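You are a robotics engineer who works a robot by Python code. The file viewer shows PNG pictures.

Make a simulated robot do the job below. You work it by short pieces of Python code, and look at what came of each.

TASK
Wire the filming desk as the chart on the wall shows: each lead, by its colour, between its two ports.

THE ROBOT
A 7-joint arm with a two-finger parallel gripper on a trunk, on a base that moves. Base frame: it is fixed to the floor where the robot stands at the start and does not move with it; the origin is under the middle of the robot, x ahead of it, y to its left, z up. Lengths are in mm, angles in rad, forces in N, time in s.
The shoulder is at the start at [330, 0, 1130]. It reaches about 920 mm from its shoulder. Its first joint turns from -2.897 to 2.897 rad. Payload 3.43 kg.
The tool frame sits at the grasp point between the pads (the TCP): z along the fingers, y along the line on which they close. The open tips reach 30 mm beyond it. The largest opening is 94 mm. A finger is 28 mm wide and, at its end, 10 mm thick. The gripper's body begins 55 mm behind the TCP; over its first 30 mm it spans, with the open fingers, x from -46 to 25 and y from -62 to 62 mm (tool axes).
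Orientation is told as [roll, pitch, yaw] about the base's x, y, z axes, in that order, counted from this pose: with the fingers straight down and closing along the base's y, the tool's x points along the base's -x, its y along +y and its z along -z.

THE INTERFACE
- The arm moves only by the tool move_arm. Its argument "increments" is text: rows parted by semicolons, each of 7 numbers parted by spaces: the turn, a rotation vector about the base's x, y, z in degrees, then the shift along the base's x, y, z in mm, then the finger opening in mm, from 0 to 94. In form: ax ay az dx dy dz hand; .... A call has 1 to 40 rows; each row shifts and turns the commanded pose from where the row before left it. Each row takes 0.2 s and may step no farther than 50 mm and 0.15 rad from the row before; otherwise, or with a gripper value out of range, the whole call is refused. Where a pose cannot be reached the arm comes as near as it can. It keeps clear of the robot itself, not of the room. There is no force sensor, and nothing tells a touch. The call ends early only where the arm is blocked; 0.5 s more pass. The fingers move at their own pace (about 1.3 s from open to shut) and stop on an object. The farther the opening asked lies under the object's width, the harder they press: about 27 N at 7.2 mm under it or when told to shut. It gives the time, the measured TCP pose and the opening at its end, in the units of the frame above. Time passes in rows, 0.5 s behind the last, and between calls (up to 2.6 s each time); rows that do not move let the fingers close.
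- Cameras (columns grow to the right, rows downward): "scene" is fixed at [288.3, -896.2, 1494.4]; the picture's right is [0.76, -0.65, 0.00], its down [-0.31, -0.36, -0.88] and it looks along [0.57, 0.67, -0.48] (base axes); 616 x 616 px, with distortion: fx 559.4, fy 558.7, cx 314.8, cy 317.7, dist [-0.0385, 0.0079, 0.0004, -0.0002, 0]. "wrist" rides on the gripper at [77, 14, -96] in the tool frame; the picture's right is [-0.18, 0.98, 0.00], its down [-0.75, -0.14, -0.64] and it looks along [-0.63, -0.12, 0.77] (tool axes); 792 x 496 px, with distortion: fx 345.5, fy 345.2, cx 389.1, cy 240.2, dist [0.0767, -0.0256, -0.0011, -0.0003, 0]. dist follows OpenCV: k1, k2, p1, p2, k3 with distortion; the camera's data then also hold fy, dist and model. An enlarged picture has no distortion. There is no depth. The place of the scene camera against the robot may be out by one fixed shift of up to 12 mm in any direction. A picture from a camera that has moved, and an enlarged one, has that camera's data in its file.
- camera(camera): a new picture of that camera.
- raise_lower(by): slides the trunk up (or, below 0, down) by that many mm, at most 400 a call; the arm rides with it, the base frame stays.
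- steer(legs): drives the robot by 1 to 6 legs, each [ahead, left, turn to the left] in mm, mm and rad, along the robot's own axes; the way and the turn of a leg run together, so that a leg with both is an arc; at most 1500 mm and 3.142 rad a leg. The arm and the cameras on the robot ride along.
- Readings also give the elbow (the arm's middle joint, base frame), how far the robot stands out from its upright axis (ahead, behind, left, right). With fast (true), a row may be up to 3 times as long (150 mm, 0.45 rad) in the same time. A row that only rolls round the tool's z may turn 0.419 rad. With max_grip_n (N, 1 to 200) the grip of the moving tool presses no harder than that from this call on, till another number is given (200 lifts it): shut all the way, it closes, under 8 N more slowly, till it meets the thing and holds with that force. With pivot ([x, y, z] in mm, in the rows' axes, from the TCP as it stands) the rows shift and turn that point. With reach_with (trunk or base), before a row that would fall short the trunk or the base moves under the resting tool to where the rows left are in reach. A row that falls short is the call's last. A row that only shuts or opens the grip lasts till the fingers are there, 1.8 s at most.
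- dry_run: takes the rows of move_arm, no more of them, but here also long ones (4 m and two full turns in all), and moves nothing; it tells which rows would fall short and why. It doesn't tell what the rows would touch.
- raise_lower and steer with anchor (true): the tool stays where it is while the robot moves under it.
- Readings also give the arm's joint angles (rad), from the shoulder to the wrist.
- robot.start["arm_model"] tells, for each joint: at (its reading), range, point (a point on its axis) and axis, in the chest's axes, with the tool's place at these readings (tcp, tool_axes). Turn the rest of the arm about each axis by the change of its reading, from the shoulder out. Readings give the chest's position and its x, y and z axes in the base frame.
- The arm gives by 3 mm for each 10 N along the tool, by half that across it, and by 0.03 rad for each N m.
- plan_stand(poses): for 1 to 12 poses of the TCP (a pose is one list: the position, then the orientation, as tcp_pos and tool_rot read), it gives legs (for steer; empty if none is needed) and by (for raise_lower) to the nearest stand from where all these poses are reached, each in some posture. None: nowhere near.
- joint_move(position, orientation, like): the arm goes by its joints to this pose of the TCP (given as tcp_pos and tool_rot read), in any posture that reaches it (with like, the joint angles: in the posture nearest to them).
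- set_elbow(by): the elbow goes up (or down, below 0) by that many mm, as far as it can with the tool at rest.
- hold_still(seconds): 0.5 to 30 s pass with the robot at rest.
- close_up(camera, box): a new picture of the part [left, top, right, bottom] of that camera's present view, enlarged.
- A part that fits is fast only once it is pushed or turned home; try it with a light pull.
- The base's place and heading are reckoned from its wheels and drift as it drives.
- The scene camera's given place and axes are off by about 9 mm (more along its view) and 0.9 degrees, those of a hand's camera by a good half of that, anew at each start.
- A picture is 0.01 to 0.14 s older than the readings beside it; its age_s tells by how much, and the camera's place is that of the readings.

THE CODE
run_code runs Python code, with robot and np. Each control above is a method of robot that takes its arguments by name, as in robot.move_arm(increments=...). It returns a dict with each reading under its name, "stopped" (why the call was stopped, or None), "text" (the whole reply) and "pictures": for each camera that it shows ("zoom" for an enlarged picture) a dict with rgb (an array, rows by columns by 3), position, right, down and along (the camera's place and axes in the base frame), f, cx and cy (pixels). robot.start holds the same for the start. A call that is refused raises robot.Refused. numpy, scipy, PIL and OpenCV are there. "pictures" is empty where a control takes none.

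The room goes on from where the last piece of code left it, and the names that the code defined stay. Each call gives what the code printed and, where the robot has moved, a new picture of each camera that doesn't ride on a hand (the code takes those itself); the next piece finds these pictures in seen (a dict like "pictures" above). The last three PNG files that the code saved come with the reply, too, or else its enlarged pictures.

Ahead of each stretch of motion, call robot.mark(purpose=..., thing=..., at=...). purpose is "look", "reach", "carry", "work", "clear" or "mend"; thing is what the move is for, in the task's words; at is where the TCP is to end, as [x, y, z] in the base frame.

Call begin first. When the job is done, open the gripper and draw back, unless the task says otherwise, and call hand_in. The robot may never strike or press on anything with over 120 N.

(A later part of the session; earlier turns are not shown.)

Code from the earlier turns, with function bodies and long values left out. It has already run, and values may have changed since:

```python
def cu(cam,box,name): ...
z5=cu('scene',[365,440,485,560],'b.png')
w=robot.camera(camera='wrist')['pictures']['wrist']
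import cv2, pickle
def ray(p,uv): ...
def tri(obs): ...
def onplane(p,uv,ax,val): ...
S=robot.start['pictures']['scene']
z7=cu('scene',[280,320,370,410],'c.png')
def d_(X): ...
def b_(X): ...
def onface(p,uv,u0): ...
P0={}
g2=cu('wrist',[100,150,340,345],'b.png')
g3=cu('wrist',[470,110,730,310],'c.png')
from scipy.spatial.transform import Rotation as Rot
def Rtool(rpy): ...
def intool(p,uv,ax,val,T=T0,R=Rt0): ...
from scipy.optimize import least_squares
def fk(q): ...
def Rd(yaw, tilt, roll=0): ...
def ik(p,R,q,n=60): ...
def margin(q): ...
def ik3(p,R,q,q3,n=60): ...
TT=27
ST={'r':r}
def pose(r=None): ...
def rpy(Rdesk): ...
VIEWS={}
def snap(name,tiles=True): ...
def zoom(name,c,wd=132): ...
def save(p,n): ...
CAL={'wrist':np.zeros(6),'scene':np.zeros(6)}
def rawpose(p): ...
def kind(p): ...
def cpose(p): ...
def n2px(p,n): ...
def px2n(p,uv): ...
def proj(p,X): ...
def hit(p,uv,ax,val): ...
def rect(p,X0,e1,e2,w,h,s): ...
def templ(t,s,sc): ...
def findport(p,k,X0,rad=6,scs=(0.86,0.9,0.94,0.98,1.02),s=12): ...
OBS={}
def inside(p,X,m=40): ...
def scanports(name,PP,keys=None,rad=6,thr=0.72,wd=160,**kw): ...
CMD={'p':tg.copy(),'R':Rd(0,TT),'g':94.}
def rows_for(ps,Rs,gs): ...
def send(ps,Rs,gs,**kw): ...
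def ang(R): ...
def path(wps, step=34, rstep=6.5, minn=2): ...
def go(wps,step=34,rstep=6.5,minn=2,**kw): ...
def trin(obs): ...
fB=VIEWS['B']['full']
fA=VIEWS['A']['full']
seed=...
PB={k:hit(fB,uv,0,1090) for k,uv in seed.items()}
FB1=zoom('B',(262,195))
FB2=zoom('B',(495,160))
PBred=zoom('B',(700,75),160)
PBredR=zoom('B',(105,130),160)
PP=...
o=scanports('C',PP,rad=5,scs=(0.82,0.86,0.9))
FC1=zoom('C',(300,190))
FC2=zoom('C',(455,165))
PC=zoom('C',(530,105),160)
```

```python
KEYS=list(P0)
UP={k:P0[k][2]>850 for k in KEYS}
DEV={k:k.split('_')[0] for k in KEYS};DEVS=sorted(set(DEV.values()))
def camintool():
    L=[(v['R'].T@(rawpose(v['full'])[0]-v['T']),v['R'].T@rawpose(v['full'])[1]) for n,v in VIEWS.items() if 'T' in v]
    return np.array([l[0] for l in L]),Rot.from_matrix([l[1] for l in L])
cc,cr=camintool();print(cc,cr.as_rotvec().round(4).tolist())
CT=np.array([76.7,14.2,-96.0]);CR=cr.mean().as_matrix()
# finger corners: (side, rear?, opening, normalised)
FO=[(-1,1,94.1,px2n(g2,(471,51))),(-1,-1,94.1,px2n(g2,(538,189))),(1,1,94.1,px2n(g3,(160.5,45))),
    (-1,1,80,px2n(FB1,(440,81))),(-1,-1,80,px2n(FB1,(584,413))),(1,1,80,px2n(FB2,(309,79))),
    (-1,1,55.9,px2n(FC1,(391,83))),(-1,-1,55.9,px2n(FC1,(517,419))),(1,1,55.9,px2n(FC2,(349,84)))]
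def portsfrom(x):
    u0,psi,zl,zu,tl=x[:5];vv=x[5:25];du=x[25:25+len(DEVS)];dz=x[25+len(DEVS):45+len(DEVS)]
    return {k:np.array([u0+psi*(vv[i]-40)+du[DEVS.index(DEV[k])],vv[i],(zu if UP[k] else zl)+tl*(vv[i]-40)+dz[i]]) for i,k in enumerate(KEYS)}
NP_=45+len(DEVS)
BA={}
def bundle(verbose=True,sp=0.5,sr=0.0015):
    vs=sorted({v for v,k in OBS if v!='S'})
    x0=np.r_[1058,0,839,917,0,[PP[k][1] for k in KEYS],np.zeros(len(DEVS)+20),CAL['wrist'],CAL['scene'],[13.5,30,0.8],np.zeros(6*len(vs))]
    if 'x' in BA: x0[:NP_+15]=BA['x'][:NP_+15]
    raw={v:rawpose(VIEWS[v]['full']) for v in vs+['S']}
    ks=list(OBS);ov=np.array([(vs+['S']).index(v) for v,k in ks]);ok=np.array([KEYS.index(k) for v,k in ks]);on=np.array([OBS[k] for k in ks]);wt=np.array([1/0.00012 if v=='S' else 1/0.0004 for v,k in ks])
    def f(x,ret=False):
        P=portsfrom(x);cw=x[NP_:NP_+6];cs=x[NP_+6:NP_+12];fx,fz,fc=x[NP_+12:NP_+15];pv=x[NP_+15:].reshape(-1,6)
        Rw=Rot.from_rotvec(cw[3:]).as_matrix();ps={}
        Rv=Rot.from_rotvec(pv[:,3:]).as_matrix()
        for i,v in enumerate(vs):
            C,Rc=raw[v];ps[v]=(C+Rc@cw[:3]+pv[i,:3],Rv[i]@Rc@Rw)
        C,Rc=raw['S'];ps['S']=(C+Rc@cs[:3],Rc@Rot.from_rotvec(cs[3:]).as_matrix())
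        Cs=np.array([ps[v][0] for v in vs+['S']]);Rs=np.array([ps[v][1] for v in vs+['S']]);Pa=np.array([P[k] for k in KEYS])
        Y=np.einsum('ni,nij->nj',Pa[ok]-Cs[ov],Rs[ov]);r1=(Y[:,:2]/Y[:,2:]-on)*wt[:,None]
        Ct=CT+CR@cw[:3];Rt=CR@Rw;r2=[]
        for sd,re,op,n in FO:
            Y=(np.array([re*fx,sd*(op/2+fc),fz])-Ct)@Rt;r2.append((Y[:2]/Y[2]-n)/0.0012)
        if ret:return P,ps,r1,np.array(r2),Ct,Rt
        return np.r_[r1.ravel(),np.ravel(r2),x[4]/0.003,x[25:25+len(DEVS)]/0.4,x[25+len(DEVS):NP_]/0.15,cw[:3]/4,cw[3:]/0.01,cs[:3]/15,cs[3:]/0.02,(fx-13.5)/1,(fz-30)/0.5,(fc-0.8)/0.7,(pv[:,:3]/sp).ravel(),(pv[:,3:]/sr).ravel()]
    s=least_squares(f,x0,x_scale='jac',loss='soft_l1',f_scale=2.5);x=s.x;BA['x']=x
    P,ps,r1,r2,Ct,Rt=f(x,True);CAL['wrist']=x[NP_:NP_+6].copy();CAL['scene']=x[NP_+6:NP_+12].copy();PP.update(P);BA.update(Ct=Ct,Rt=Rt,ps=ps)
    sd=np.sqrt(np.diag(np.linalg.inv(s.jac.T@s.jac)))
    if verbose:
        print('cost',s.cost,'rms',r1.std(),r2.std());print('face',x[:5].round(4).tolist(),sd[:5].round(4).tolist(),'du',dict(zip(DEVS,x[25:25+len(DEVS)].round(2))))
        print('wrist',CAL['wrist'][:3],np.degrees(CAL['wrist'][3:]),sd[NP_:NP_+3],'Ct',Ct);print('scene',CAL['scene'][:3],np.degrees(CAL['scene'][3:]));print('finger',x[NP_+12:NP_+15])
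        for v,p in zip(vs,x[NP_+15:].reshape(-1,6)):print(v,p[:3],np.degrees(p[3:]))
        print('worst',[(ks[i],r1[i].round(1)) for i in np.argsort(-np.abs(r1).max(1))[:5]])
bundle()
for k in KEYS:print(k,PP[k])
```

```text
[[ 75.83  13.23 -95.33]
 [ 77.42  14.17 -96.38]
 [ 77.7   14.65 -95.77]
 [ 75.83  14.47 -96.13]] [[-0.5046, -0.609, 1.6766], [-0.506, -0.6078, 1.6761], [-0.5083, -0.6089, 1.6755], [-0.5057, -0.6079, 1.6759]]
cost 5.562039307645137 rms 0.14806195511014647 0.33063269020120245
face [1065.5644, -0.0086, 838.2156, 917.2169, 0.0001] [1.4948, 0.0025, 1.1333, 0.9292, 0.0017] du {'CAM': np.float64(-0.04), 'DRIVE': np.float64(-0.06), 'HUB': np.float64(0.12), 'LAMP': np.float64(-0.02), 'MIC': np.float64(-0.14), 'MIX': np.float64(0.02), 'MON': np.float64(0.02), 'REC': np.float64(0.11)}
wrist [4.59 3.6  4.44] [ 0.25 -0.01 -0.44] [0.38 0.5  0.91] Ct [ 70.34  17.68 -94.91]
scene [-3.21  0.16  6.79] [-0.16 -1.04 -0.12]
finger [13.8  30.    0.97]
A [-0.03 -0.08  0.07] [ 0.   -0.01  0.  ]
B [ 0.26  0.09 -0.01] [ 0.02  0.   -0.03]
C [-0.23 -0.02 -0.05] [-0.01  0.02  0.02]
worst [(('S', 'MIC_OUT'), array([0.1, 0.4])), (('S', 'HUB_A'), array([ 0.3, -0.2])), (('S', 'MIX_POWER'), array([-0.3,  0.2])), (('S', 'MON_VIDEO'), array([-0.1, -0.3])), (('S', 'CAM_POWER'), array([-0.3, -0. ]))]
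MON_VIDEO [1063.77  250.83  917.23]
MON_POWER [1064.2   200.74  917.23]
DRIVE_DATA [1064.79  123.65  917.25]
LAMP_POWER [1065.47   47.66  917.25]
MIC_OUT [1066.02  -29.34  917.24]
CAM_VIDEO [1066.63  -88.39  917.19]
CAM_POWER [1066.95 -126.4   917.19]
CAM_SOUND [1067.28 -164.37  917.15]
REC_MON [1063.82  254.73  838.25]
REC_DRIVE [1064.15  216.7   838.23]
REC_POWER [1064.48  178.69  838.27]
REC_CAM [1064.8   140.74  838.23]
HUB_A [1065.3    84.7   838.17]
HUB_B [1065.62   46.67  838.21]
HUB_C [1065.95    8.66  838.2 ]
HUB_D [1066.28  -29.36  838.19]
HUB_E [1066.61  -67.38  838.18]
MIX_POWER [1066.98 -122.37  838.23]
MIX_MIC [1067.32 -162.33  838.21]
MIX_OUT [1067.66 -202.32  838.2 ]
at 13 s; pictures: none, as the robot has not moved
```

```python
from scipy.spatial import ConvexHull
def sphere(n=9):
    pts=[]
    for a in np.linspace(0,np.pi/2,5):
        for b in np.linspace(0,np.pi/2,5): pts.append((np.cos(a)*np.cos(b),np.cos(a)*np.sin(b),np.sin(a)))
    return np.unique(np.round(pts,6),axis=0)
OCT=sphere();SG=np.array([(a,b,c) for a in(-1,1) for b in(-1,1) for c in(-1,1)])
def rbox(c,h,r): return (np.array(c)+SG[:,None,:]*((np.array(h)-r)+r*OCT[None])).reshape(-1,3)
AN=np.linspace(0,2*np.pi,24,endpoint=False)
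def rings(L): return np.vstack([np.c_[np.full(24,x),r*np.cos(AN),r*np.sin(AN)] for x,r in L])
# L,W,H,r,pin length,pin half width,pin half height
DIM={'j':np.array([25,12,12,2.5,14,1.75,1.75]),'b':np.array([25,12,12,2.5,9.5,2.75,2.75]),'u':np.array([25,17,12,2.5,12,6,2.25]),'h':np.array([25,20,12,2.5,10,7,2.25])}
LT={'red':'j','yellow':'j','black':'b','purple':'b','pink':'b','brown':'b','teal':'u','orange':'u','blue':'h','green':'h'}
REL=np.array([8,3.6,2.6])
def parts(t,D=None):
    L,Wd,H,r,pl,pw,ph=DIM[t] if D is None else D
    body=rbox((-L/2,0,0),(L/2,Wd/2,H/2),r)
    pin=rings([(0,pw),(pl-0.8,pw),(pl,pw-0.8)]) if t in 'jb' else rbox((pl/2,0,0),(pl/2,pw,ph),0.5)
    rel=rings([(-L,REL[1]),(-L-REL[0],REL[2])])
    return [body,pin,rel]
def toolpose(p):
    C,Rc=rawpose(p);R=Rc@CR.T;return C-R@CT,R
def fingerhulls(p,g):
    T,R=toolpose(p);H=[]
    for s in(-1,1):
        for c,h in [((0,s*(g/2+5.3),17),(14.1,5.3,13.1)),((0,s*(g/2+7.3),-18),(15.8,7.5,26))]:
            H.append(cv2.convexHull(proj(p,T+rbox(c,h,0.5)@R.T).astype(np.float32)))
    H.append(cv2.convexHull(proj(p,T+rbox((0,0,-62),(25.5,30,8),0.5)@R.T).astype(np.float32)))
    return H
def samples(p,t,X,R,D=None,use=(0,1,2),sp=5,occ=(),om=3):
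    Ps=parts(t,D);uvs=[proj(p,X+P@R.T) for P in Ps];hs=[ConvexHull(u).vertices for u in uvs];out=[]
    H,Wd=p['rgb'].shape[:2];cons=[u[h].astype(np.float32) for u,h in zip(uvs,hs)]
    for k in use:
        u,h=uvs[k],hs[k];acc=0
        for i,j in zip(h,np.roll(h,-1)):
            e=u[j]-u[i];l=np.linalg.norm(e)
            if l<1e-6:continue
            n=np.array([e[1],-e[0]])/l
            while acc<l:
                a=acc/l;q=u[i]+a*e;acc+=sp
                if not(6<q[0]<Wd-6 and 6<q[1]<H-6):continue
                if any(cv2.pointPolygonTest(cons[m],(float(q[0]),float(q[1])),True)>-2 for m in range(3) if m!=k):continue
                if any(cv2.pointPolygonTest(o,(float(q[0]),float(q[1])),True)>-om for o in occ):continue
                out.append((k,i,j,a,q[0],q[1],n[0],n[1]))
            acc-=l
    return np.array(out).reshape(-1,8)
def feat(p,col):
    key='f_'+('k' if col=='black' else 'c')
    if key not in p:
        lab=cv2.cvtColor(p['rgb'].astype(np.float32)/255,cv2.COLOR_RGB2Lab)
        p[key]=cv2.GaussianBlur(lab,(0,0),0.8)
    return p[key]
def edges(p,sm,rng,col):
    F=feat(p,col);s=np.arange(-rng,rng+0.01,0.5);q=sm[:,4:6];n=sm[:,6:8];tg_=np.c_[-n[:,1],n[:,0]];pr=0
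    for o in(-1.5,0,1.5):
        xy=(q[:,None]+s[None,:,None]*n[:,None]+o*tg_[:,None]).astype(np.float32);pr=pr+cv2.remap(F,xy[...,0],xy[...,1],cv2.INTER_LINEAR,borderMode=cv2.BORDER_REPLICATE)/3
    g=np.gradient(pr,axis=1)*2;wl=np.where((sm[:,0]==1)|(col=='black'),1.0,0.35)[:,None]
    m=np.sqrt((wl*g[...,0])**2+g[...,1]**2+g[...,2]**2);mw=m*np.exp(-0.5*(s/(rng*0.9))**2)
    i=np.clip(mw.argmax(1),1,len(s)-2);r_=np.arange(len(sm));a,b,c=m[r_,i-1],m[r_,i],m[r_,i+1]
    off=s[i]+0.5*np.clip(0.5*(a-c)/(a-2*b+c-1e-9),-1,1)
    return q+off[:,None]*n,np.clip(b/4,0,1)*(b>0.9)
def fitplug(items,x0,model,prior,rngs=(2.5,1.5,0.8,0.5,0.35),use=(0,1),sig=0.12):
    # items: (picture,colour,key,occluders); model(x,key)->(X,R,D)
    x=np.array(x0,float)
    for rg in rngs:
        dat=[]
        for p,col,key,occ in items:
            X,R,D=model(x,key);sc=p['f']/((X-cpose(p)[0])@cpose(p)[1][:,2])
            sm=samples(p,LT[col],X,R,D,use,max(2.5,sc*0.7),occ,max(2,0.35*sc))
            if len(sm)==0:continue
            e,wt=edges(p,sm,max(2.0,rg*sc),col);dat.append((p,col,key,sm,e,wt,sc))
        def f(x):
            rs=[]
            for p,col,key,sm,e,wt,sc in dat:
                X,R,D=model(x,key);Ps=parts(LT[col],D);off=np.cumsum([0]+[len(P) for P in Ps]);Pa=np.vstack(Ps);o=off[sm[:,0].astype(int)]
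                Q=Pa[o+sm[:,1].astype(int)]*(1-sm[:,3:4])+Pa[o+sm[:,2].astype(int)]*sm[:,3:4]
                d=((proj(p,X+Q@R.T)-e)*sm[:,6:8]).sum(1)/sc/max(sig,rg/4)
                rs.append(np.sign(d)*np.sqrt(np.log1p(d*d))*wt)
            return np.r_[np.concatenate(rs),prior(x)]
        s=least_squares(f,x,diff_step=None,x_scale='jac',max_nfev=25);x=s.x
    FIT.update(sd=np.sqrt(np.diag(np.linalg.pinv(s.jac.T@s.jac))),rms=np.sqrt(np.mean(s.fun**2)),n=len(s.fun))
    return x
FIT={}
def overlay(p,col,X,R,D=None,img=None,c=(0,255,0)):
    im=p['rgb'].copy() if img is None else img
    for P in parts(LT[col],D):
        u=proj(p,X+P@R.T);h=ConvexHull(u).vertices;cv2.polylines(im,[(u[h]*16).astype(np.int32)],True,c,1,cv2.LINE_AA,4)
    return im
def Rz(a): return Rot.from_euler('z',a,degrees=True).as_matrix()
# seeds: body centres
print(trin([(PC,px2n(PC,(405,292))),(z7,px2n(z7,(276,254)))]),trin([(PC,px2n(PC,(565,75))),(z7,px2n(z7,(188,288)))]),trin([(PC,px2n(PC,(218,408))),(z7,px2n(z7,(364,248)))]))
save(PBred,'a.png');save(PBredR,'b.png')
```

```text
(array([945.88, 256.09, 803.49]), array([0.01, 0.01])) (array([911.  , 244.59, 805.39]), array([0.19, 0.19])) (array([973.74, 247.51, 804.24]), array([0.35, 0.35]))
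at 13 s; pictures: a.png, b.png
```

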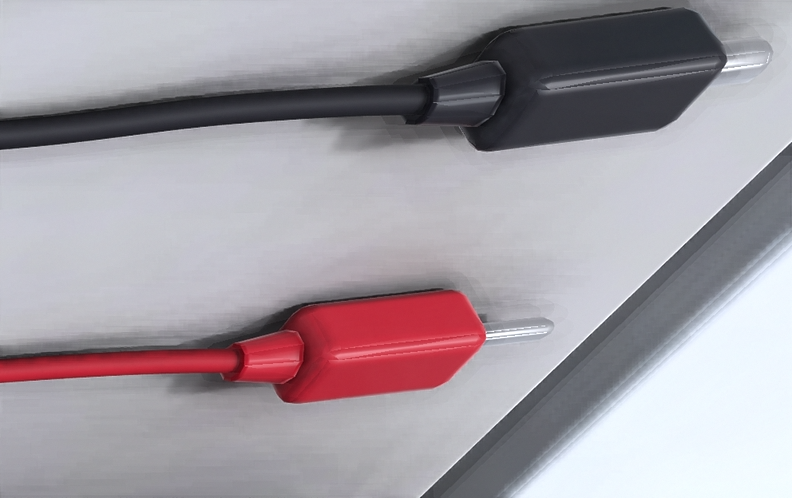

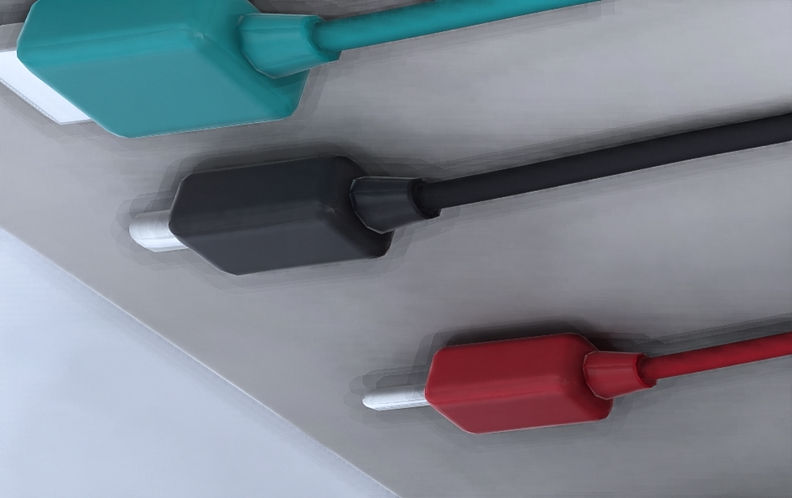

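```python
def tl(p,uv,ax,val):
    n=px2n(p,uv);d=BA['Rt']@np.r_[n,1];return BA['Ct']+d*(val-BA['Ct'][ax])/d[ax]
print('rail',[tl(w,uv,0,25) for uv in [(90,341),(628,281),(720,403),(1,456)]])
print('finger',[tl(g3,uv,0,14) for uv in [(161,45),(235,42),(290,118),(343,122),(385,172),(420,215),(545,355)]])
AR=zoom('A',(335,120));AR2=zoom('A',(310,45))
ZP=804.3
def seedplug(p,uv,yaw,t): 
    c=hit(p,uv,2,ZP);return np.r_[(c+Rz(yaw)@[DIM[t][0]/2,0,0])[:2],yaw]
sets={'redL':('red',seedplug(PBred,(380,346),90,'j'),[PBred,z7]),'redR':('red',seedplug(PBredR,(520,384),-90,'j'),[PBredR,z5,AR]),
'blackL':('black',seedplug(PC,(218,408),90,'b'),[PBred,z7,PC]),'blackR':('black',seedplug(PBredR,(280,215),-90,'b'),[PBredR,z5,AR]),
'tealL':('teal',seedplug(PC,(405,292),90,'u'),[PC,z7]),'orangeL':('orange',seedplug(PC,(565,75),90,'u'),[PC,z7]),
'tealR':('teal',seedplug(z5,(273,272),-90,'u'),[z5,AR2,PBredR]),'orangeR':('orange',seedplug(z5,(191,322),-90,'u'),[z5,AR2])}
RES={}
for n,(col,s0,ps) in sets.items():
    t=LT[col];D0=DIM[t].copy()
    x0=np.r_[s0,ZP,D0]
    model=lambda x,key:(np.array([x[0],x[1],x[3]]),Rz(x[2]),x[4:])
    prior=lambda x:np.r_[(x[4:]-D0)/np.array([2,2,2,0.7,3,0.5,0.5]),(x[2]-s0[2])/10,(x[3]-ZP)/3]
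    x=fitplug([(p,col,0,()) for p in ps],x0,model,prior);RES[n]=x;print(n,x,round(FIT['rms'],2),FIT['n'])
for nm,p in(('a',PBredR),('b',z5),('c',PC)):
    im=p['rgb'].copy()
    for n,(col,s0,ps) in sets.items():
        if any(q is p for q in ps): im=overlay(p,col,*model(RES[n],0),img=im)
    save(im,nm+'.png')
```

```text
rail [array([ 25.  , -45.82, -56.51]), array([ 25.  ,  46.41, -56.93]), array([ 25.  ,  46.56, -75.41]), array([ 25.  , -45.71, -75.2 ])]
finger [array([14.  , 47.97, 29.54]), array([14.  , 57.59, 26.43]), array([14.  , 57.12,  2.86]), array([14.  , 62.22,  0.02]), array([ 14.  ,  62.08, -11.7 ]), array([ 14.  ,  61.89, -20.23]), array([ 14.  ,  62.18, -41.46])]
redL [1018.97  261.8    89.62  805.72   25.92   11.59   11.52    2.75   13.66    0.66    1.75] 0.6 218
redR [1016.66 -202.67  -90.13  806.16   25.83   11.84   11.67    3.02   14.46    0.68    1.75] 0.56 240
blackL [972.74 257.93  90.62 805.    25.73  11.54  11.86   2.68  10.2    1.     2.75] 0.82 309
blackR [ 976.03 -206.79  -89.6   806.1    25.45   11.63   11.43    2.68    9.04    2.68    2.75] 0.6 223
tealL [943.09 263.34  90.41 808.47  25.78  15.97  11.7    3.18  14.96   6.23   2.08] 0.61 229
orangeL [909.71 254.9   90.38 807.35  26.16  15.82  12.8    3.29   8.07   4.86   1.35] 0.82 178
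tealR [ 948.25 -198.49  -89.47  806.     26.24   16.11   12.02    3.29    8.71    6.74    1.29] 0.53 188
orangeR [ 914.86 -206.42  -89.39  804.43   26.04   15.94   11.89    3.17   11.33    6.16    2.33] 0.46 123
at 13 s; pictures: a.png, b.png, c.png
```

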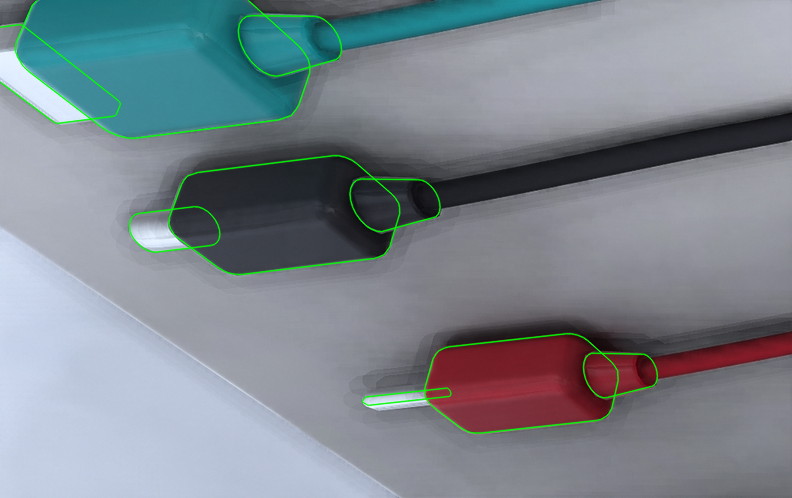

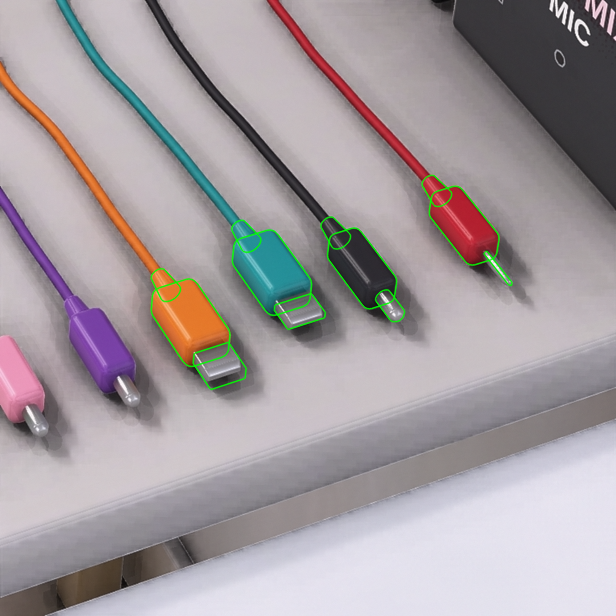

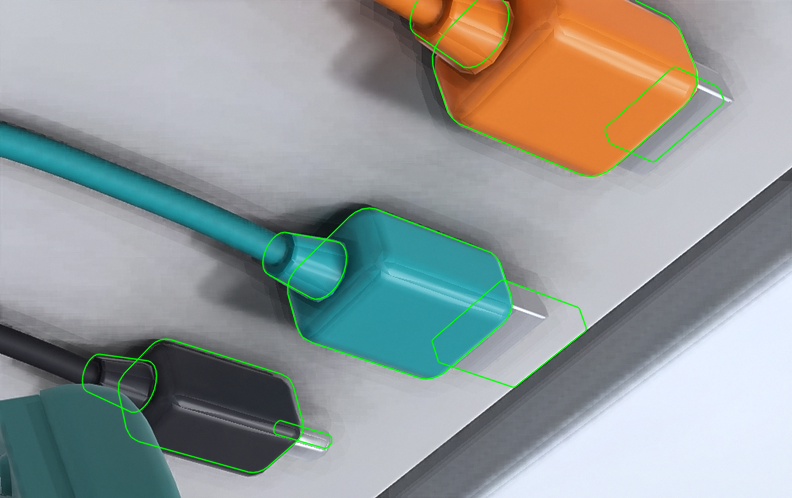

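```python
DIM={'j':np.array([26,11.8,11.8,2.9,14,1.75,1.75]),'b':np.array([26,11.8,11.8,2.9,9,2.75,2.75]),'u':np.array([26,16,11.8,3,9,6,2.25]),'h':np.array([26,20,11.8,3,9,7,2.25])}
ZP=806.0;TT=25
def Rx(a): return Rot.from_euler('x',a,degrees=True).as_matrix()
def Ry(a): return Rot.from_euler('y',a,degrees=True).as_matrix()
def GO(t=None,clear=0.8,back=2.5):
    t=np.radians(TT if t is None else t)
    return np.array([-back-14*np.cos(t)-30*np.sin(t),0,-6+clear+14*np.sin(t)+30*np.cos(t)])
def gpose(X,yaw,roll=0,side=0,t=None,clear=0.8,back=2.5):
    return np.array(X,float)+Rz(yaw)@(Rx(roll)@GO(t,clear,back)+[0,side,0])
NV=[0]
def look(name=None):
    NV[0]+=1;name=name or 'v%d'%NV[0]
    p=robot.camera(camera='wrist')['pictures']['wrist'];T,R=toolpose(p)
    VIEWS[name]={'T':pose()[0],'R':pose()[1],'full':p,'z':[]};ST['v']=name;ST['T']=T;ST['R']=R
    print(name,'tool',T,'err',T-CMD['p'],ang(R)-ang(CMD['R']));return name
def zoomX(X,wd=132): return zoom(ST['v'],proj(VIEWS[ST['v']]['full'],X),wd)
def zscene(X,wd=102):
    c=proj(S,X);x0=float(np.clip(c[0]-wd/2,0,616-wd));y0=float(np.clip(c[1]-wd/2,0,616-wd))
    return robot.close_up(camera='scene',box=[x0,y0,x0+wd,y0+wd])['pictures']['zoom']
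def fitdesk(col,s0,ps,zsd=0.5,rngs=(3,2,1.2,0.7,0.4),free=False):
    x0=np.r_[s0[:3],ZP,0,0]
    model=lambda x,key:(np.array([x[0],x[1],x[3]]),Rz(x[2])@Ry(x[4])@Rx(x[5]),None)
    prior=lambda x:np.r_[(x[:2]-x0[:2])/10,(x[2]-s0[2])/15,(x[3]-ZP)/zsd,x[4:]/(5 if free else 0.3)]
    it=[(p,col,0,fingerhulls(p,CMD['g']) if kind(p)=='wrist' else ()) for p in ps]
    x=fitplug(it,x0,model,prior,rngs,use=(0,2));print('fit',col,x,'sd',FIT['sd'],'rms %.2f'%FIT['rms'],FIT['n'])
    return x,[overlay(p,col,*model(x,0)) for p in ps]
X=np.array([1019,261.8,ZP]);G=gpose(X,89.6,-3,4,clear=1.6);print(G)
robot.mark(purpose='reach',thing='red lead, left plug',at=list(b_(G)))
go([((985,195,890),(72,TT,-2),36),(G+[-2,-12,28],(89.6,TT,-3),27)])
look();pz=zoomX(X+[0,-13,0])
x,ims=fitdesk('red',(1019,261.8,89.6),[pz],zsd=3)
save(VIEWS[ST['v']]['full'],'a.png');save(ims[0],'b.png')
```

```text
[1013.3   233.97  834.67]
t 15.7 stopped None tcp [1012.12  222.31  862.8 ] err [0.82 0.34 0.13] [-0.1   0.25 -0.26] w 27.4 q [ 0.51  1.18 -1.65  1.45  1.41 -1.07 -0.66] el [ 744.  -78. 1114.] ch 1258.2
v1 tool [1011.24  222.05  862.09] err [-0.06  0.08 -0.58] [-0.11 -0.07  0.35]
fit red [1017.49  260.1    90.11  805.33   -0.19   -0.11] sd [0.06 0.3  0.12 0.24 0.24 0.26] rms 0.73 112
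at 16 s; pictures: scene, a.png, b.png
```

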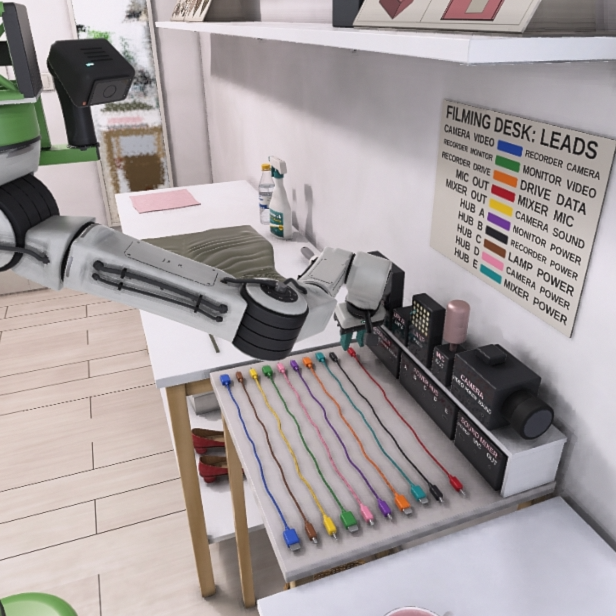

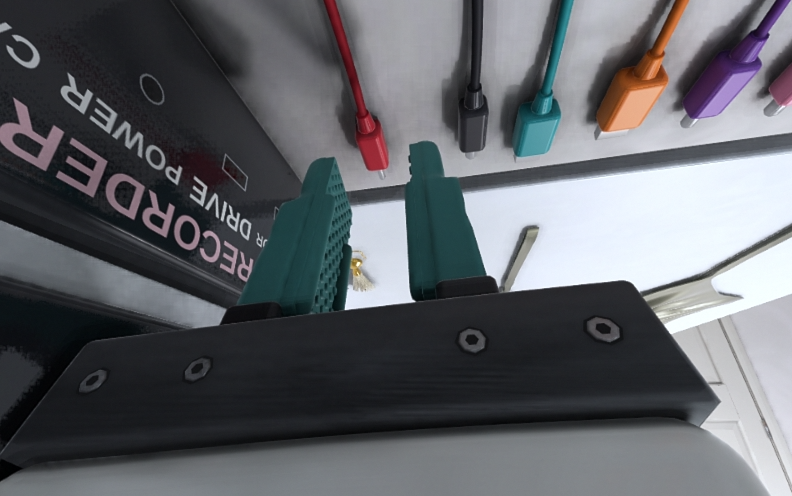

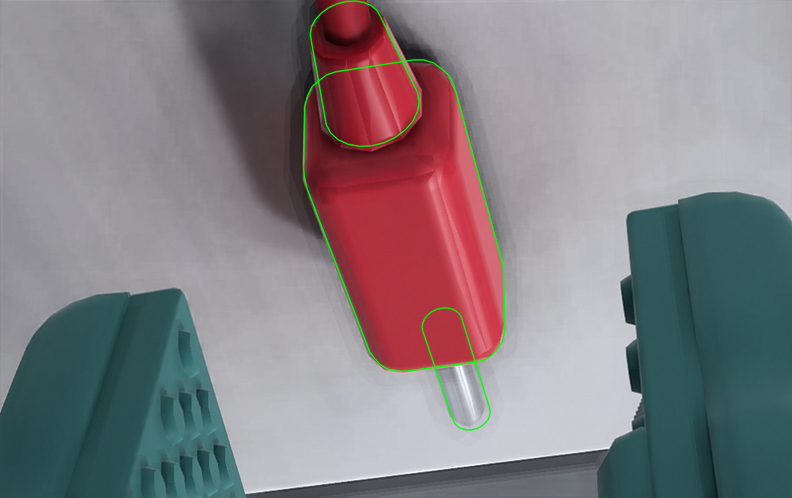

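```python
SCS=(0.84,0.86,0.88)
o=scanports('v1',PP,keys=['REC_POWER','REC_DRIVE'],rad=3,scs=SCS)
FO+=[(-1,1,27.4,px2n(pz,(182,287))),(1,1,27.4,px2n(pz,(627,212)))]
bundle()
pk=zoom('v1',(500,125));po=zoom('v1',(635,95));pp=zoom('v1',(725,85))
def fitdims(col,s0,ps):
    t=LT[col];D0=DIM[t].copy();x0=np.r_[s0,ZP,D0[:4],REL];R_=REL.copy()
    def model(x,key):
        REL[:]=x[8:];return np.array([x[0],x[1],x[3]]),Rz(x[2]),np.r_[x[4:8],D0[4:]]
    prior=lambda x:np.r_[(x[4:8]-D0[:4])/1,(x[8:]-R_)/1,(x[2]-s0[2])/10,(x[3]-ZP)/3]
    x=fitplug([(p,col,0,fingerhulls(p,27.4) if p in_v1(p) else ()) for p in ps],x0,model,prior,use=(0,2)) if False else fitplug([(p,col,0,()) for p in ps],x0,model,prior,use=(0,2))
    im=overlay(ps[0],col,*model(x,0));REL[:]=R_;print(col,x,round(FIT['rms'],2));return im
```

```text
Traceback (most recent call last):
  File "code24", line 12
    x=fitplug([(p,col,0,fingerhulls(p,27.4) if p in_v1(p) else ()) for p in ps],x0,model,prior,use=(0,2)) if False else fitplug([(p,col,0,()) for p in ps],x0,model,prior,use=(0,2))
                        ^^^^^^^^^^^^^^^^^^^^^^^^
SyntaxError: expected 'else' after 'if' expression
at 16 s; pictures: none, as the robot has not moved
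```

```python
SCS=(0.84,0.86,0.88)
o=scanports('v1',PP,keys=['REC_POWER','REC_DRIVE'],rad=3,scs=SCS)
FO+=[(-1,1,27.4,px2n(pz,(182,287))),(1,1,27.4,px2n(pz,(627,212)))]
bundle()
pk=zoom('v1',(505,122));po=zoom('v1',(635,95));pp=zoom('v1',(725,85))
def fitdims(col,s0,ps):
    t=LT[col];D0=DIM[t].copy();x0=np.r_[s0,ZP,D0[:4],REL];R_=REL.copy()
    def model(x,key):
        REL[:]=x[8:];return np.array([x[0],x[1],x[3]]),Rz(x[2]),np.r_[x[4:8],D0[4:]]
    prior=lambda x:np.r_[(x[4:8]-D0[:4])/1,(x[8:]-R_)/1,(x[2]-s0[2])/10,(x[3]-ZP)/3]
    x=fitplug([(p,col,0,()) for p in ps],x0,model,prior,use=(0,2))
    im=overlay(ps[0],col,*model(x,0));REL[:]=R_;print(col,x,round(FIT['rms'],2));return im
save(fitdims('red',(1018,261,90),[pz,PBred,z7]),'a.png')
save(fitdims('teal',(943,263,90),[pk,PC,z7]),'b.png')
save(fitdims('orange',(910,256,90),[po,PC,z7]),'c.png')
_=fitdims('black',(972,258,90),[pk,PC,PBred,z7])
```

```text
v1 REC_POWER 0.87 0.86 [ 0.   -0.6  -1.99] 
v1 REC_DRIVE 0.89 0.88 [ 0.   -0.04 -1.97] 
cost 8.030928142350083 rms 0.1516419017972266 0.3393623036800362
face [1064.6787, -0.0084, 838.0897, 916.8642, -0.0008] [0.8505, 0.0022, 0.8094, 0.6856, 0.0014] du {'CAM': np.float64(-0.0), 'DRIVE': np.float64(-0.04), 'HUB': np.float64(0.06), 'LAMP': np.float64(0.05), 'MIC': np.float64(-0.08), 'MIX': np.float64(-0.05), 'MON': np.float64(0.04), 'REC': np.float64(0.02)}
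wrist [4.7  3.87 4.77] [ 0.37 -0.05 -0.48] [0.32 0.41 0.55] Ct [ 69.91  17.71 -94.83]
scene [-2.97 -0.87  9.71] [-0.25 -1.06 -0.06]
finger [13.76 29.96  0.9 ]
A [0.05 0.12 0.03] [-0.02 -0.02  0.02]
B [ 0.15 -0.09 -0.1 ] [-0.01  0.02 -0.04]
C [-0.48 -0.46 -0.24] [ 0.    0.05 -0.02]
v1 [0.25 0.41 0.31] [ 0.02 -0.02  0.  ]
worst [(('B', 'LAMP_POWER'), array([0.3, 0.1])), (('S', 'HUB_A'), array([ 0.3, -0.3])), (('S', 'MIX_POWER'), array([-0.3,  0.2])), (('S', 'MIC_OUT'), array([0.1, 0.3])), (('S', 'CAM_POWER'), array([-0.3,  0. ]))]
red [1017.17  259.72   90.06  806.72   26.93   11.54   11.37    2.76    7.96    3.52    2.67] 0.78
teal [943.97 263.88  90.3  806.84  25.97  15.17  13.46   3.18   8.56   4.04   2.76] 0.87
orange [909.72 254.37  90.3  806.19  25.8   16.    11.98   3.18   7.38   3.94   2.75] 0.67
black [971.27 255.74  90.44 806.04  27.19  12.    13.64   4.23   7.31   3.51   2.67] 0.69
at 16 s; pictures: a.png, b.png, c.png
```

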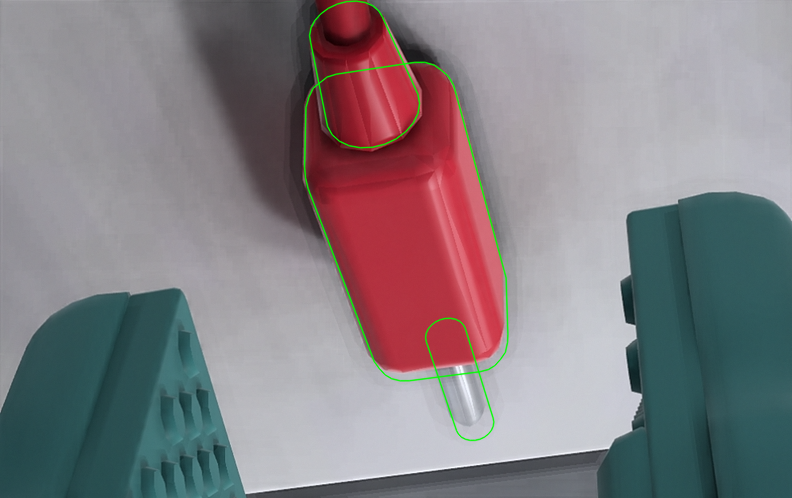

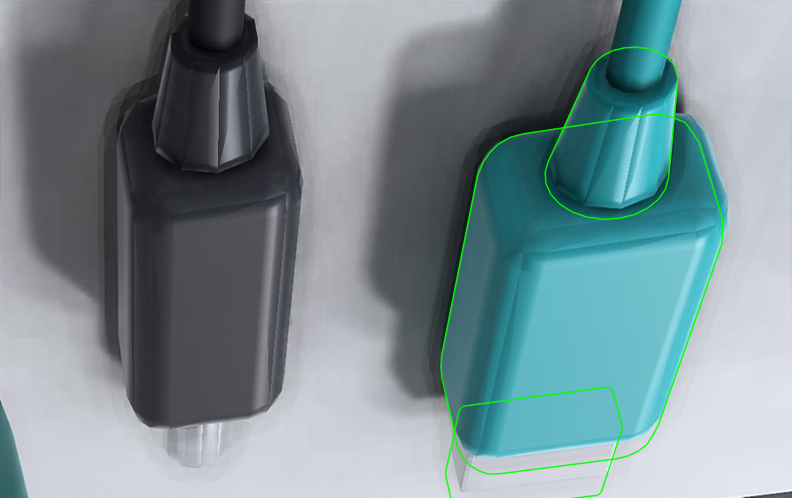

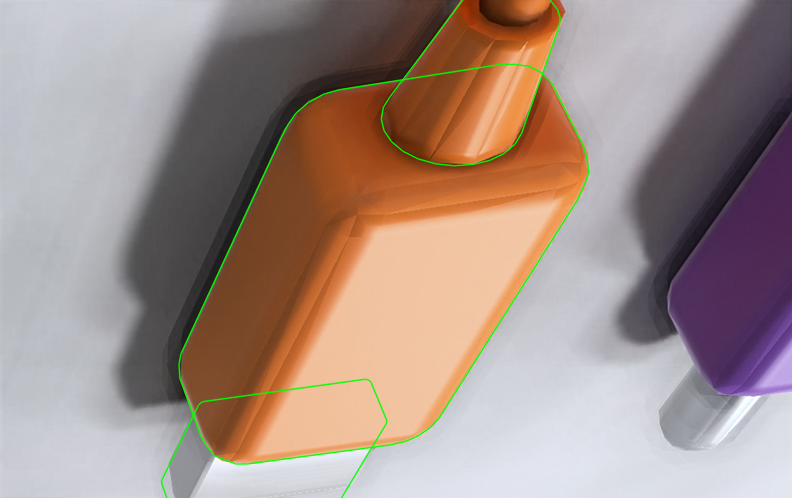

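```python
DIM={'j':np.array([26,12,12,3.1,14,1.75,1.75]),'b':np.array([26,12,12,3.1,9,2.75,2.75]),'u':np.array([26,16,12,3.1,9,6,2.25]),'h':np.array([26,20,12,3.1,9,7,2.25])}
REL[:]=[7.5,3.9,2.7]
x,ims=fitdesk('red',(1017.5,260.1,90),[pz],zsd=3)
_=fitdesk('teal',(943,263,90),[pk],zsd=3);_=fitdesk('black',(971,256,90),[pk],zsd=3);_=fitdesk('orange',(910,254,90),[po],zsd=3)
x,ims=fitdesk('red',(1017.5,260.1,90),[pz],zsd=0.2)
save(ims[0],'a.png')
```

```text
fit red [1017.71  260.4    89.89  805.08   -0.41   -0.16] sd [0.05 0.28 0.12 0.22 0.26 0.26] rms 0.72 112
fit teal [943.29 264.52  90.6  805.48  -0.1   -0.06] sd [0.07 0.19 0.13 0.15 0.23 0.26] rms 0.45 117
fit black [971.15 255.75  90.53 805.35  -0.14  -0.06] sd [0.04 0.25 0.1  0.2  0.26 0.25] rms 0.49 115
fit orange [909.4  254.89  90.49 805.75   0.19  -0.17] sd [0.1  0.16 0.16 0.14 0.2  0.26] rms 0.40 120
fit red [1017.6   259.71   89.77  805.64   -0.16   -0.25] sd [0.04 0.2  0.11 0.14 0.24 0.26] rms 0.66 110
at 16 s; pictures: a.png
```

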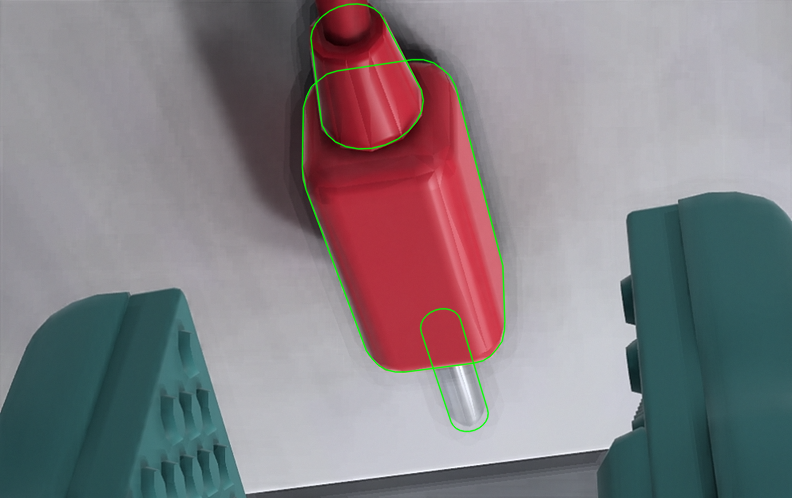

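```python
ZP=805.6
X=np.array([1017.6,260.0,805.5]);G=gpose(X,90,-3,3.5,clear=1.5)-(ST['T']-CMD['p'])
go([(G,(90,TT,-3),25)],step=14)
send([CMD['p']],[CMD['R']],[0.])
look();pz=zoomX(X+[-3,-13,0],150)
save(VIEWS[ST['v']]['full'],'a.png');save(pz,'b.png');save(zscene(X+[0,-10,20]),'c.png')
```

```text
t 17.0 stopped None tcp [1014.52  232.38  835.4 ] err [1.85 0.32 0.76] [-0.16  0.19 -0.06] w 25.3 q [ 0.47  1.14 -1.65  1.38  1.39 -1.04 -0.7 ] el [ 740.  -60. 1102.] ch 1258.2
t 17.6 stopped None tcp [1013.88  232.37  835.5 ] err [1.22 0.31 0.86] [-0.16  0.19 -0.06] w 10.7 q [ 0.47  1.14 -1.65  1.38  1.39 -1.04 -0.7 ] el [ 742.  -60. 1100.] ch 1258.2
v2 tool [1012.72  232.95  834.63] err [ 0.05  0.9  -0.01] [-0.07 -0.13  0.15]
at 18 s; pictures: scene, a.png, b.png, c.png
```

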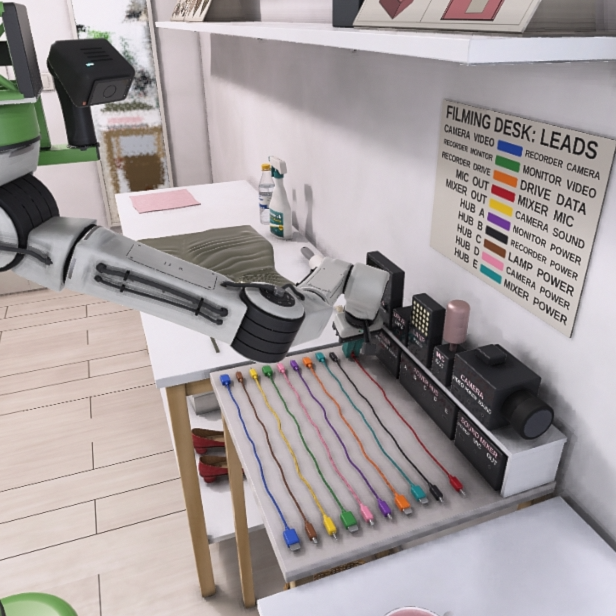

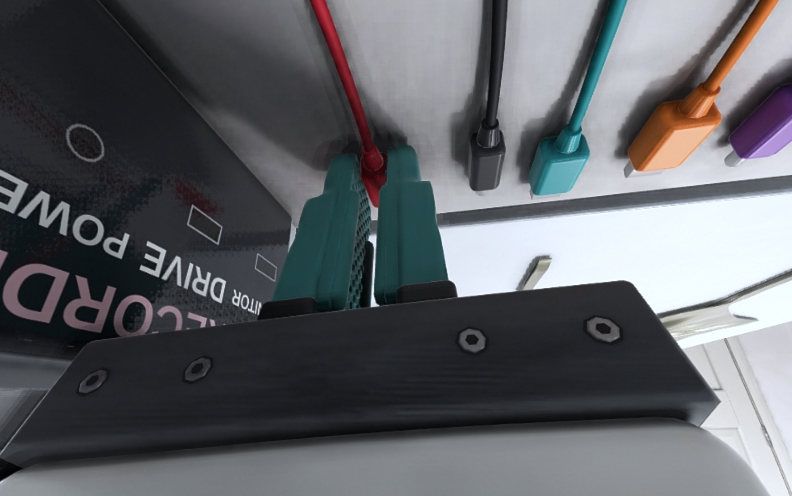

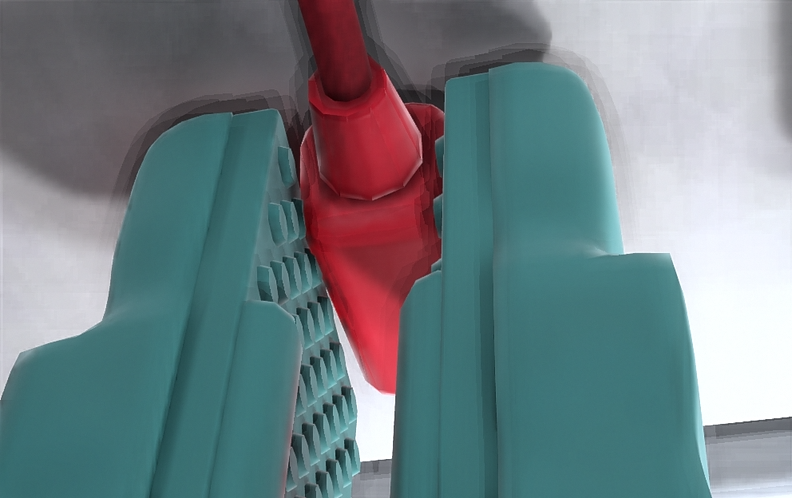

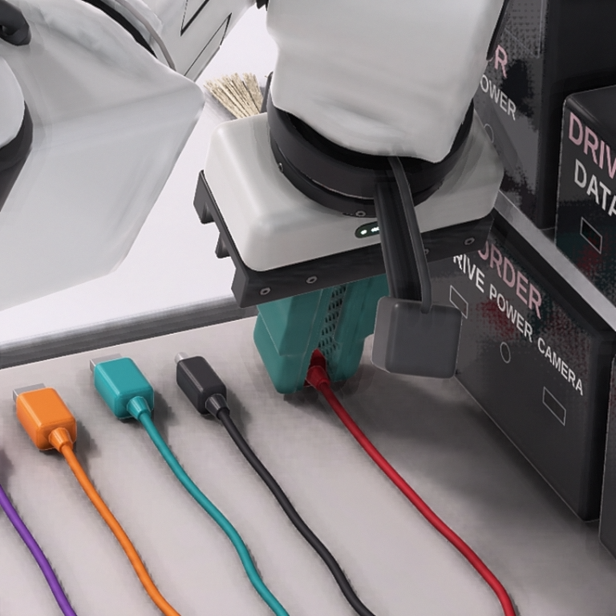

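```python
def inhand0(t=None,clear=0.8,back=2.5):
    Rt=Rd(0,TT if t is None else t);return Rt.T@(-GO(t,clear,back)),Rt.T
def fithand(col,h0,pw,ps=(),sds=(2,0.3,2,1.0,4,2),rngs=(2,1.2,0.7,0.4,0.3),t=None):
    # pose of the plug in the tool, as offsets (x,y,z,yaw,pitch,roll) in the plug's axes from the nominal grip
    o,Rn=inhand0(t);T,R=toolpose(pw)
    def rel(x): return o+Rn@x[:3],Rn@Rz(x[3])@Ry(x[4])@Rx(x[5])
    def model(x,key):
        a,B=rel(x);return T+R@a,R@B,None
    h0=np.array(h0,float);prior=lambda x:(x-h0)/np.array(sds)
    it=[(p,col,0,fingerhulls(p,ST['r']['gripper_width'])) for p in [pw]]
    x=fitplug(it,h0,model,prior,rngs,use=(0,2));print('hand',col,x,'sd',FIT['sd'],'rms %.2f'%FIT['rms'],FIT['n'])
    im=overlay(pw,col,*model(x,0))
    for h in it[0][3]: cv2.polylines(im,[h.astype(np.int32)],True,(255,255,0),1)
    return x,rel(x),im
h,rel,im=fithand('red',[-0.8,0,-1.3,0,0,0],pz);save(im,'a.png')
T,R=toolpose(pz);print(T+R@rel[0],Rot.from_matrix(R@rel[1]).as_euler('ZYX',degrees=True))
PSI=0.48
def portpose(k,off,rel,R=None):
    R=Rd(PSI,TT) if R is None else R
    return PP[k]+Rz(PSI)@[-off,0,0]-R@rel[0]
G=portpose('MIX_MIC',14+7,rel);print(G)
robot.mark(purpose='carry',thing='red lead to MIXER MIC',at=list(b_(G)))
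go([((1009,226,862),(86,TT,-2),0),((1002,150,884),(50,TT),0),((1000,30,888),(10,TT),0),((1003,-110,878),(PSI,TT),0),(G+[-8,3,2],(PSI,TT),0),(G,(PSI,TT),0)])
look();X=ST['T']+ST['R']@rel[0];pz=zoomX(X+[-10,0,0],150);sz=zscene(X)
save(VIEWS[ST['v']]['full'],'a.png');save(pz,'b.png');save(sz,'c.png')
```

```text
hand red [ 1.24  0.13 -1.43  0.63 -1.63  1.15] sd [0.93 0.21 0.57 0.22 0.67 1.34] rms 0.57 40
[1014.08  261.99  805.27] [90.63 -1.47 -1.71]
[1016.23 -162.73  867.59]
t 22.1 stopped None tcp [1016.16 -163.98  867.  ] err [-0.06 -1.25 -0.59] [ 0.21  0.02 -0.01] w 10.7 q [ 1.15  1.06 -1.64  1.57  0.86 -1.12  0.5 ] el [ 594. -220. 1077.] ch 1259.1
v3 tool [1016.39 -162.74  867.17] err [ 0.16 -0.01 -0.43] [0.05 0.04 0.06]
at 22 s; pictures: scene, a.png, b.png, c.png
```

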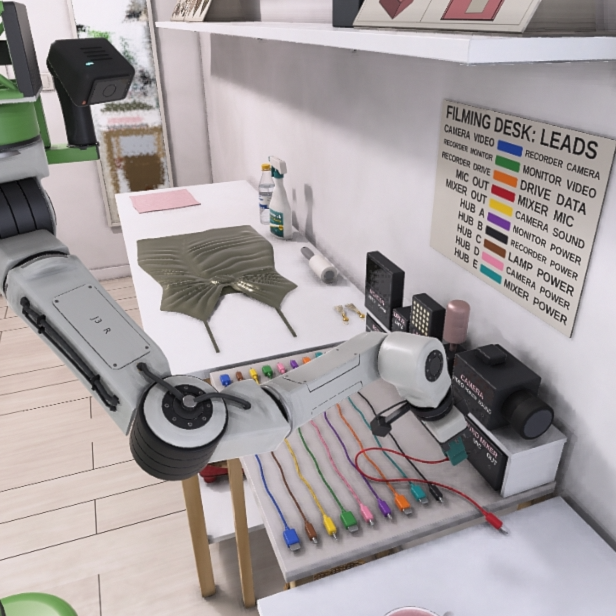

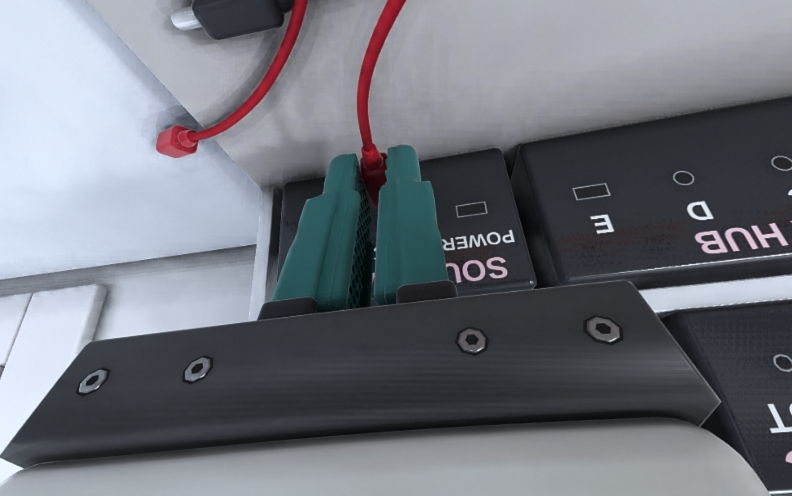

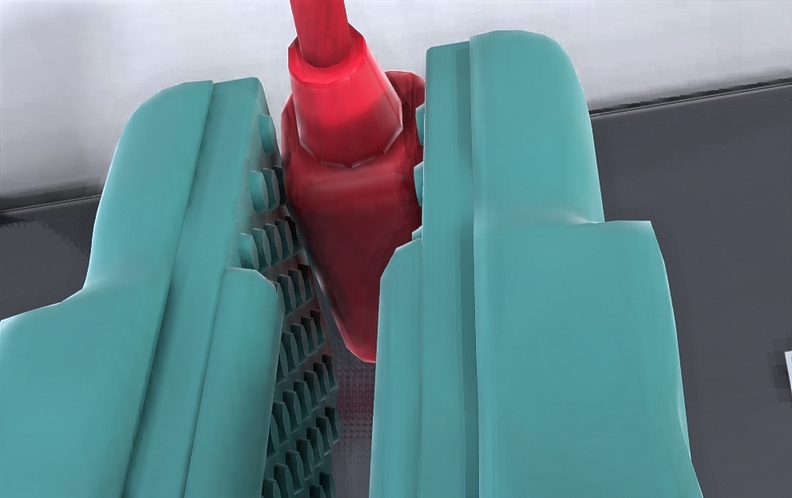

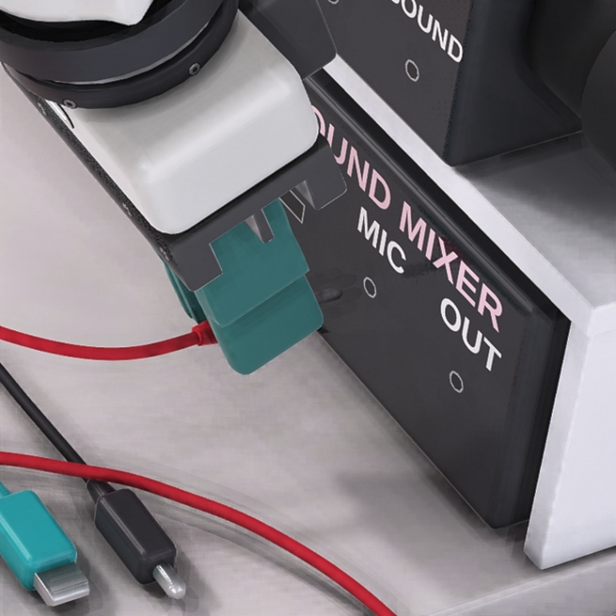

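```python
s1=cu('scene',[330,400,530,580],'a.png')
s2=cu('scene',[440,470,542,572],'b.png')
pr=zoom(ST['v'],(200,125),160);save(pr,'c.png')
```

```text
at 22 s; pictures: a.png, b.png, c.png
```

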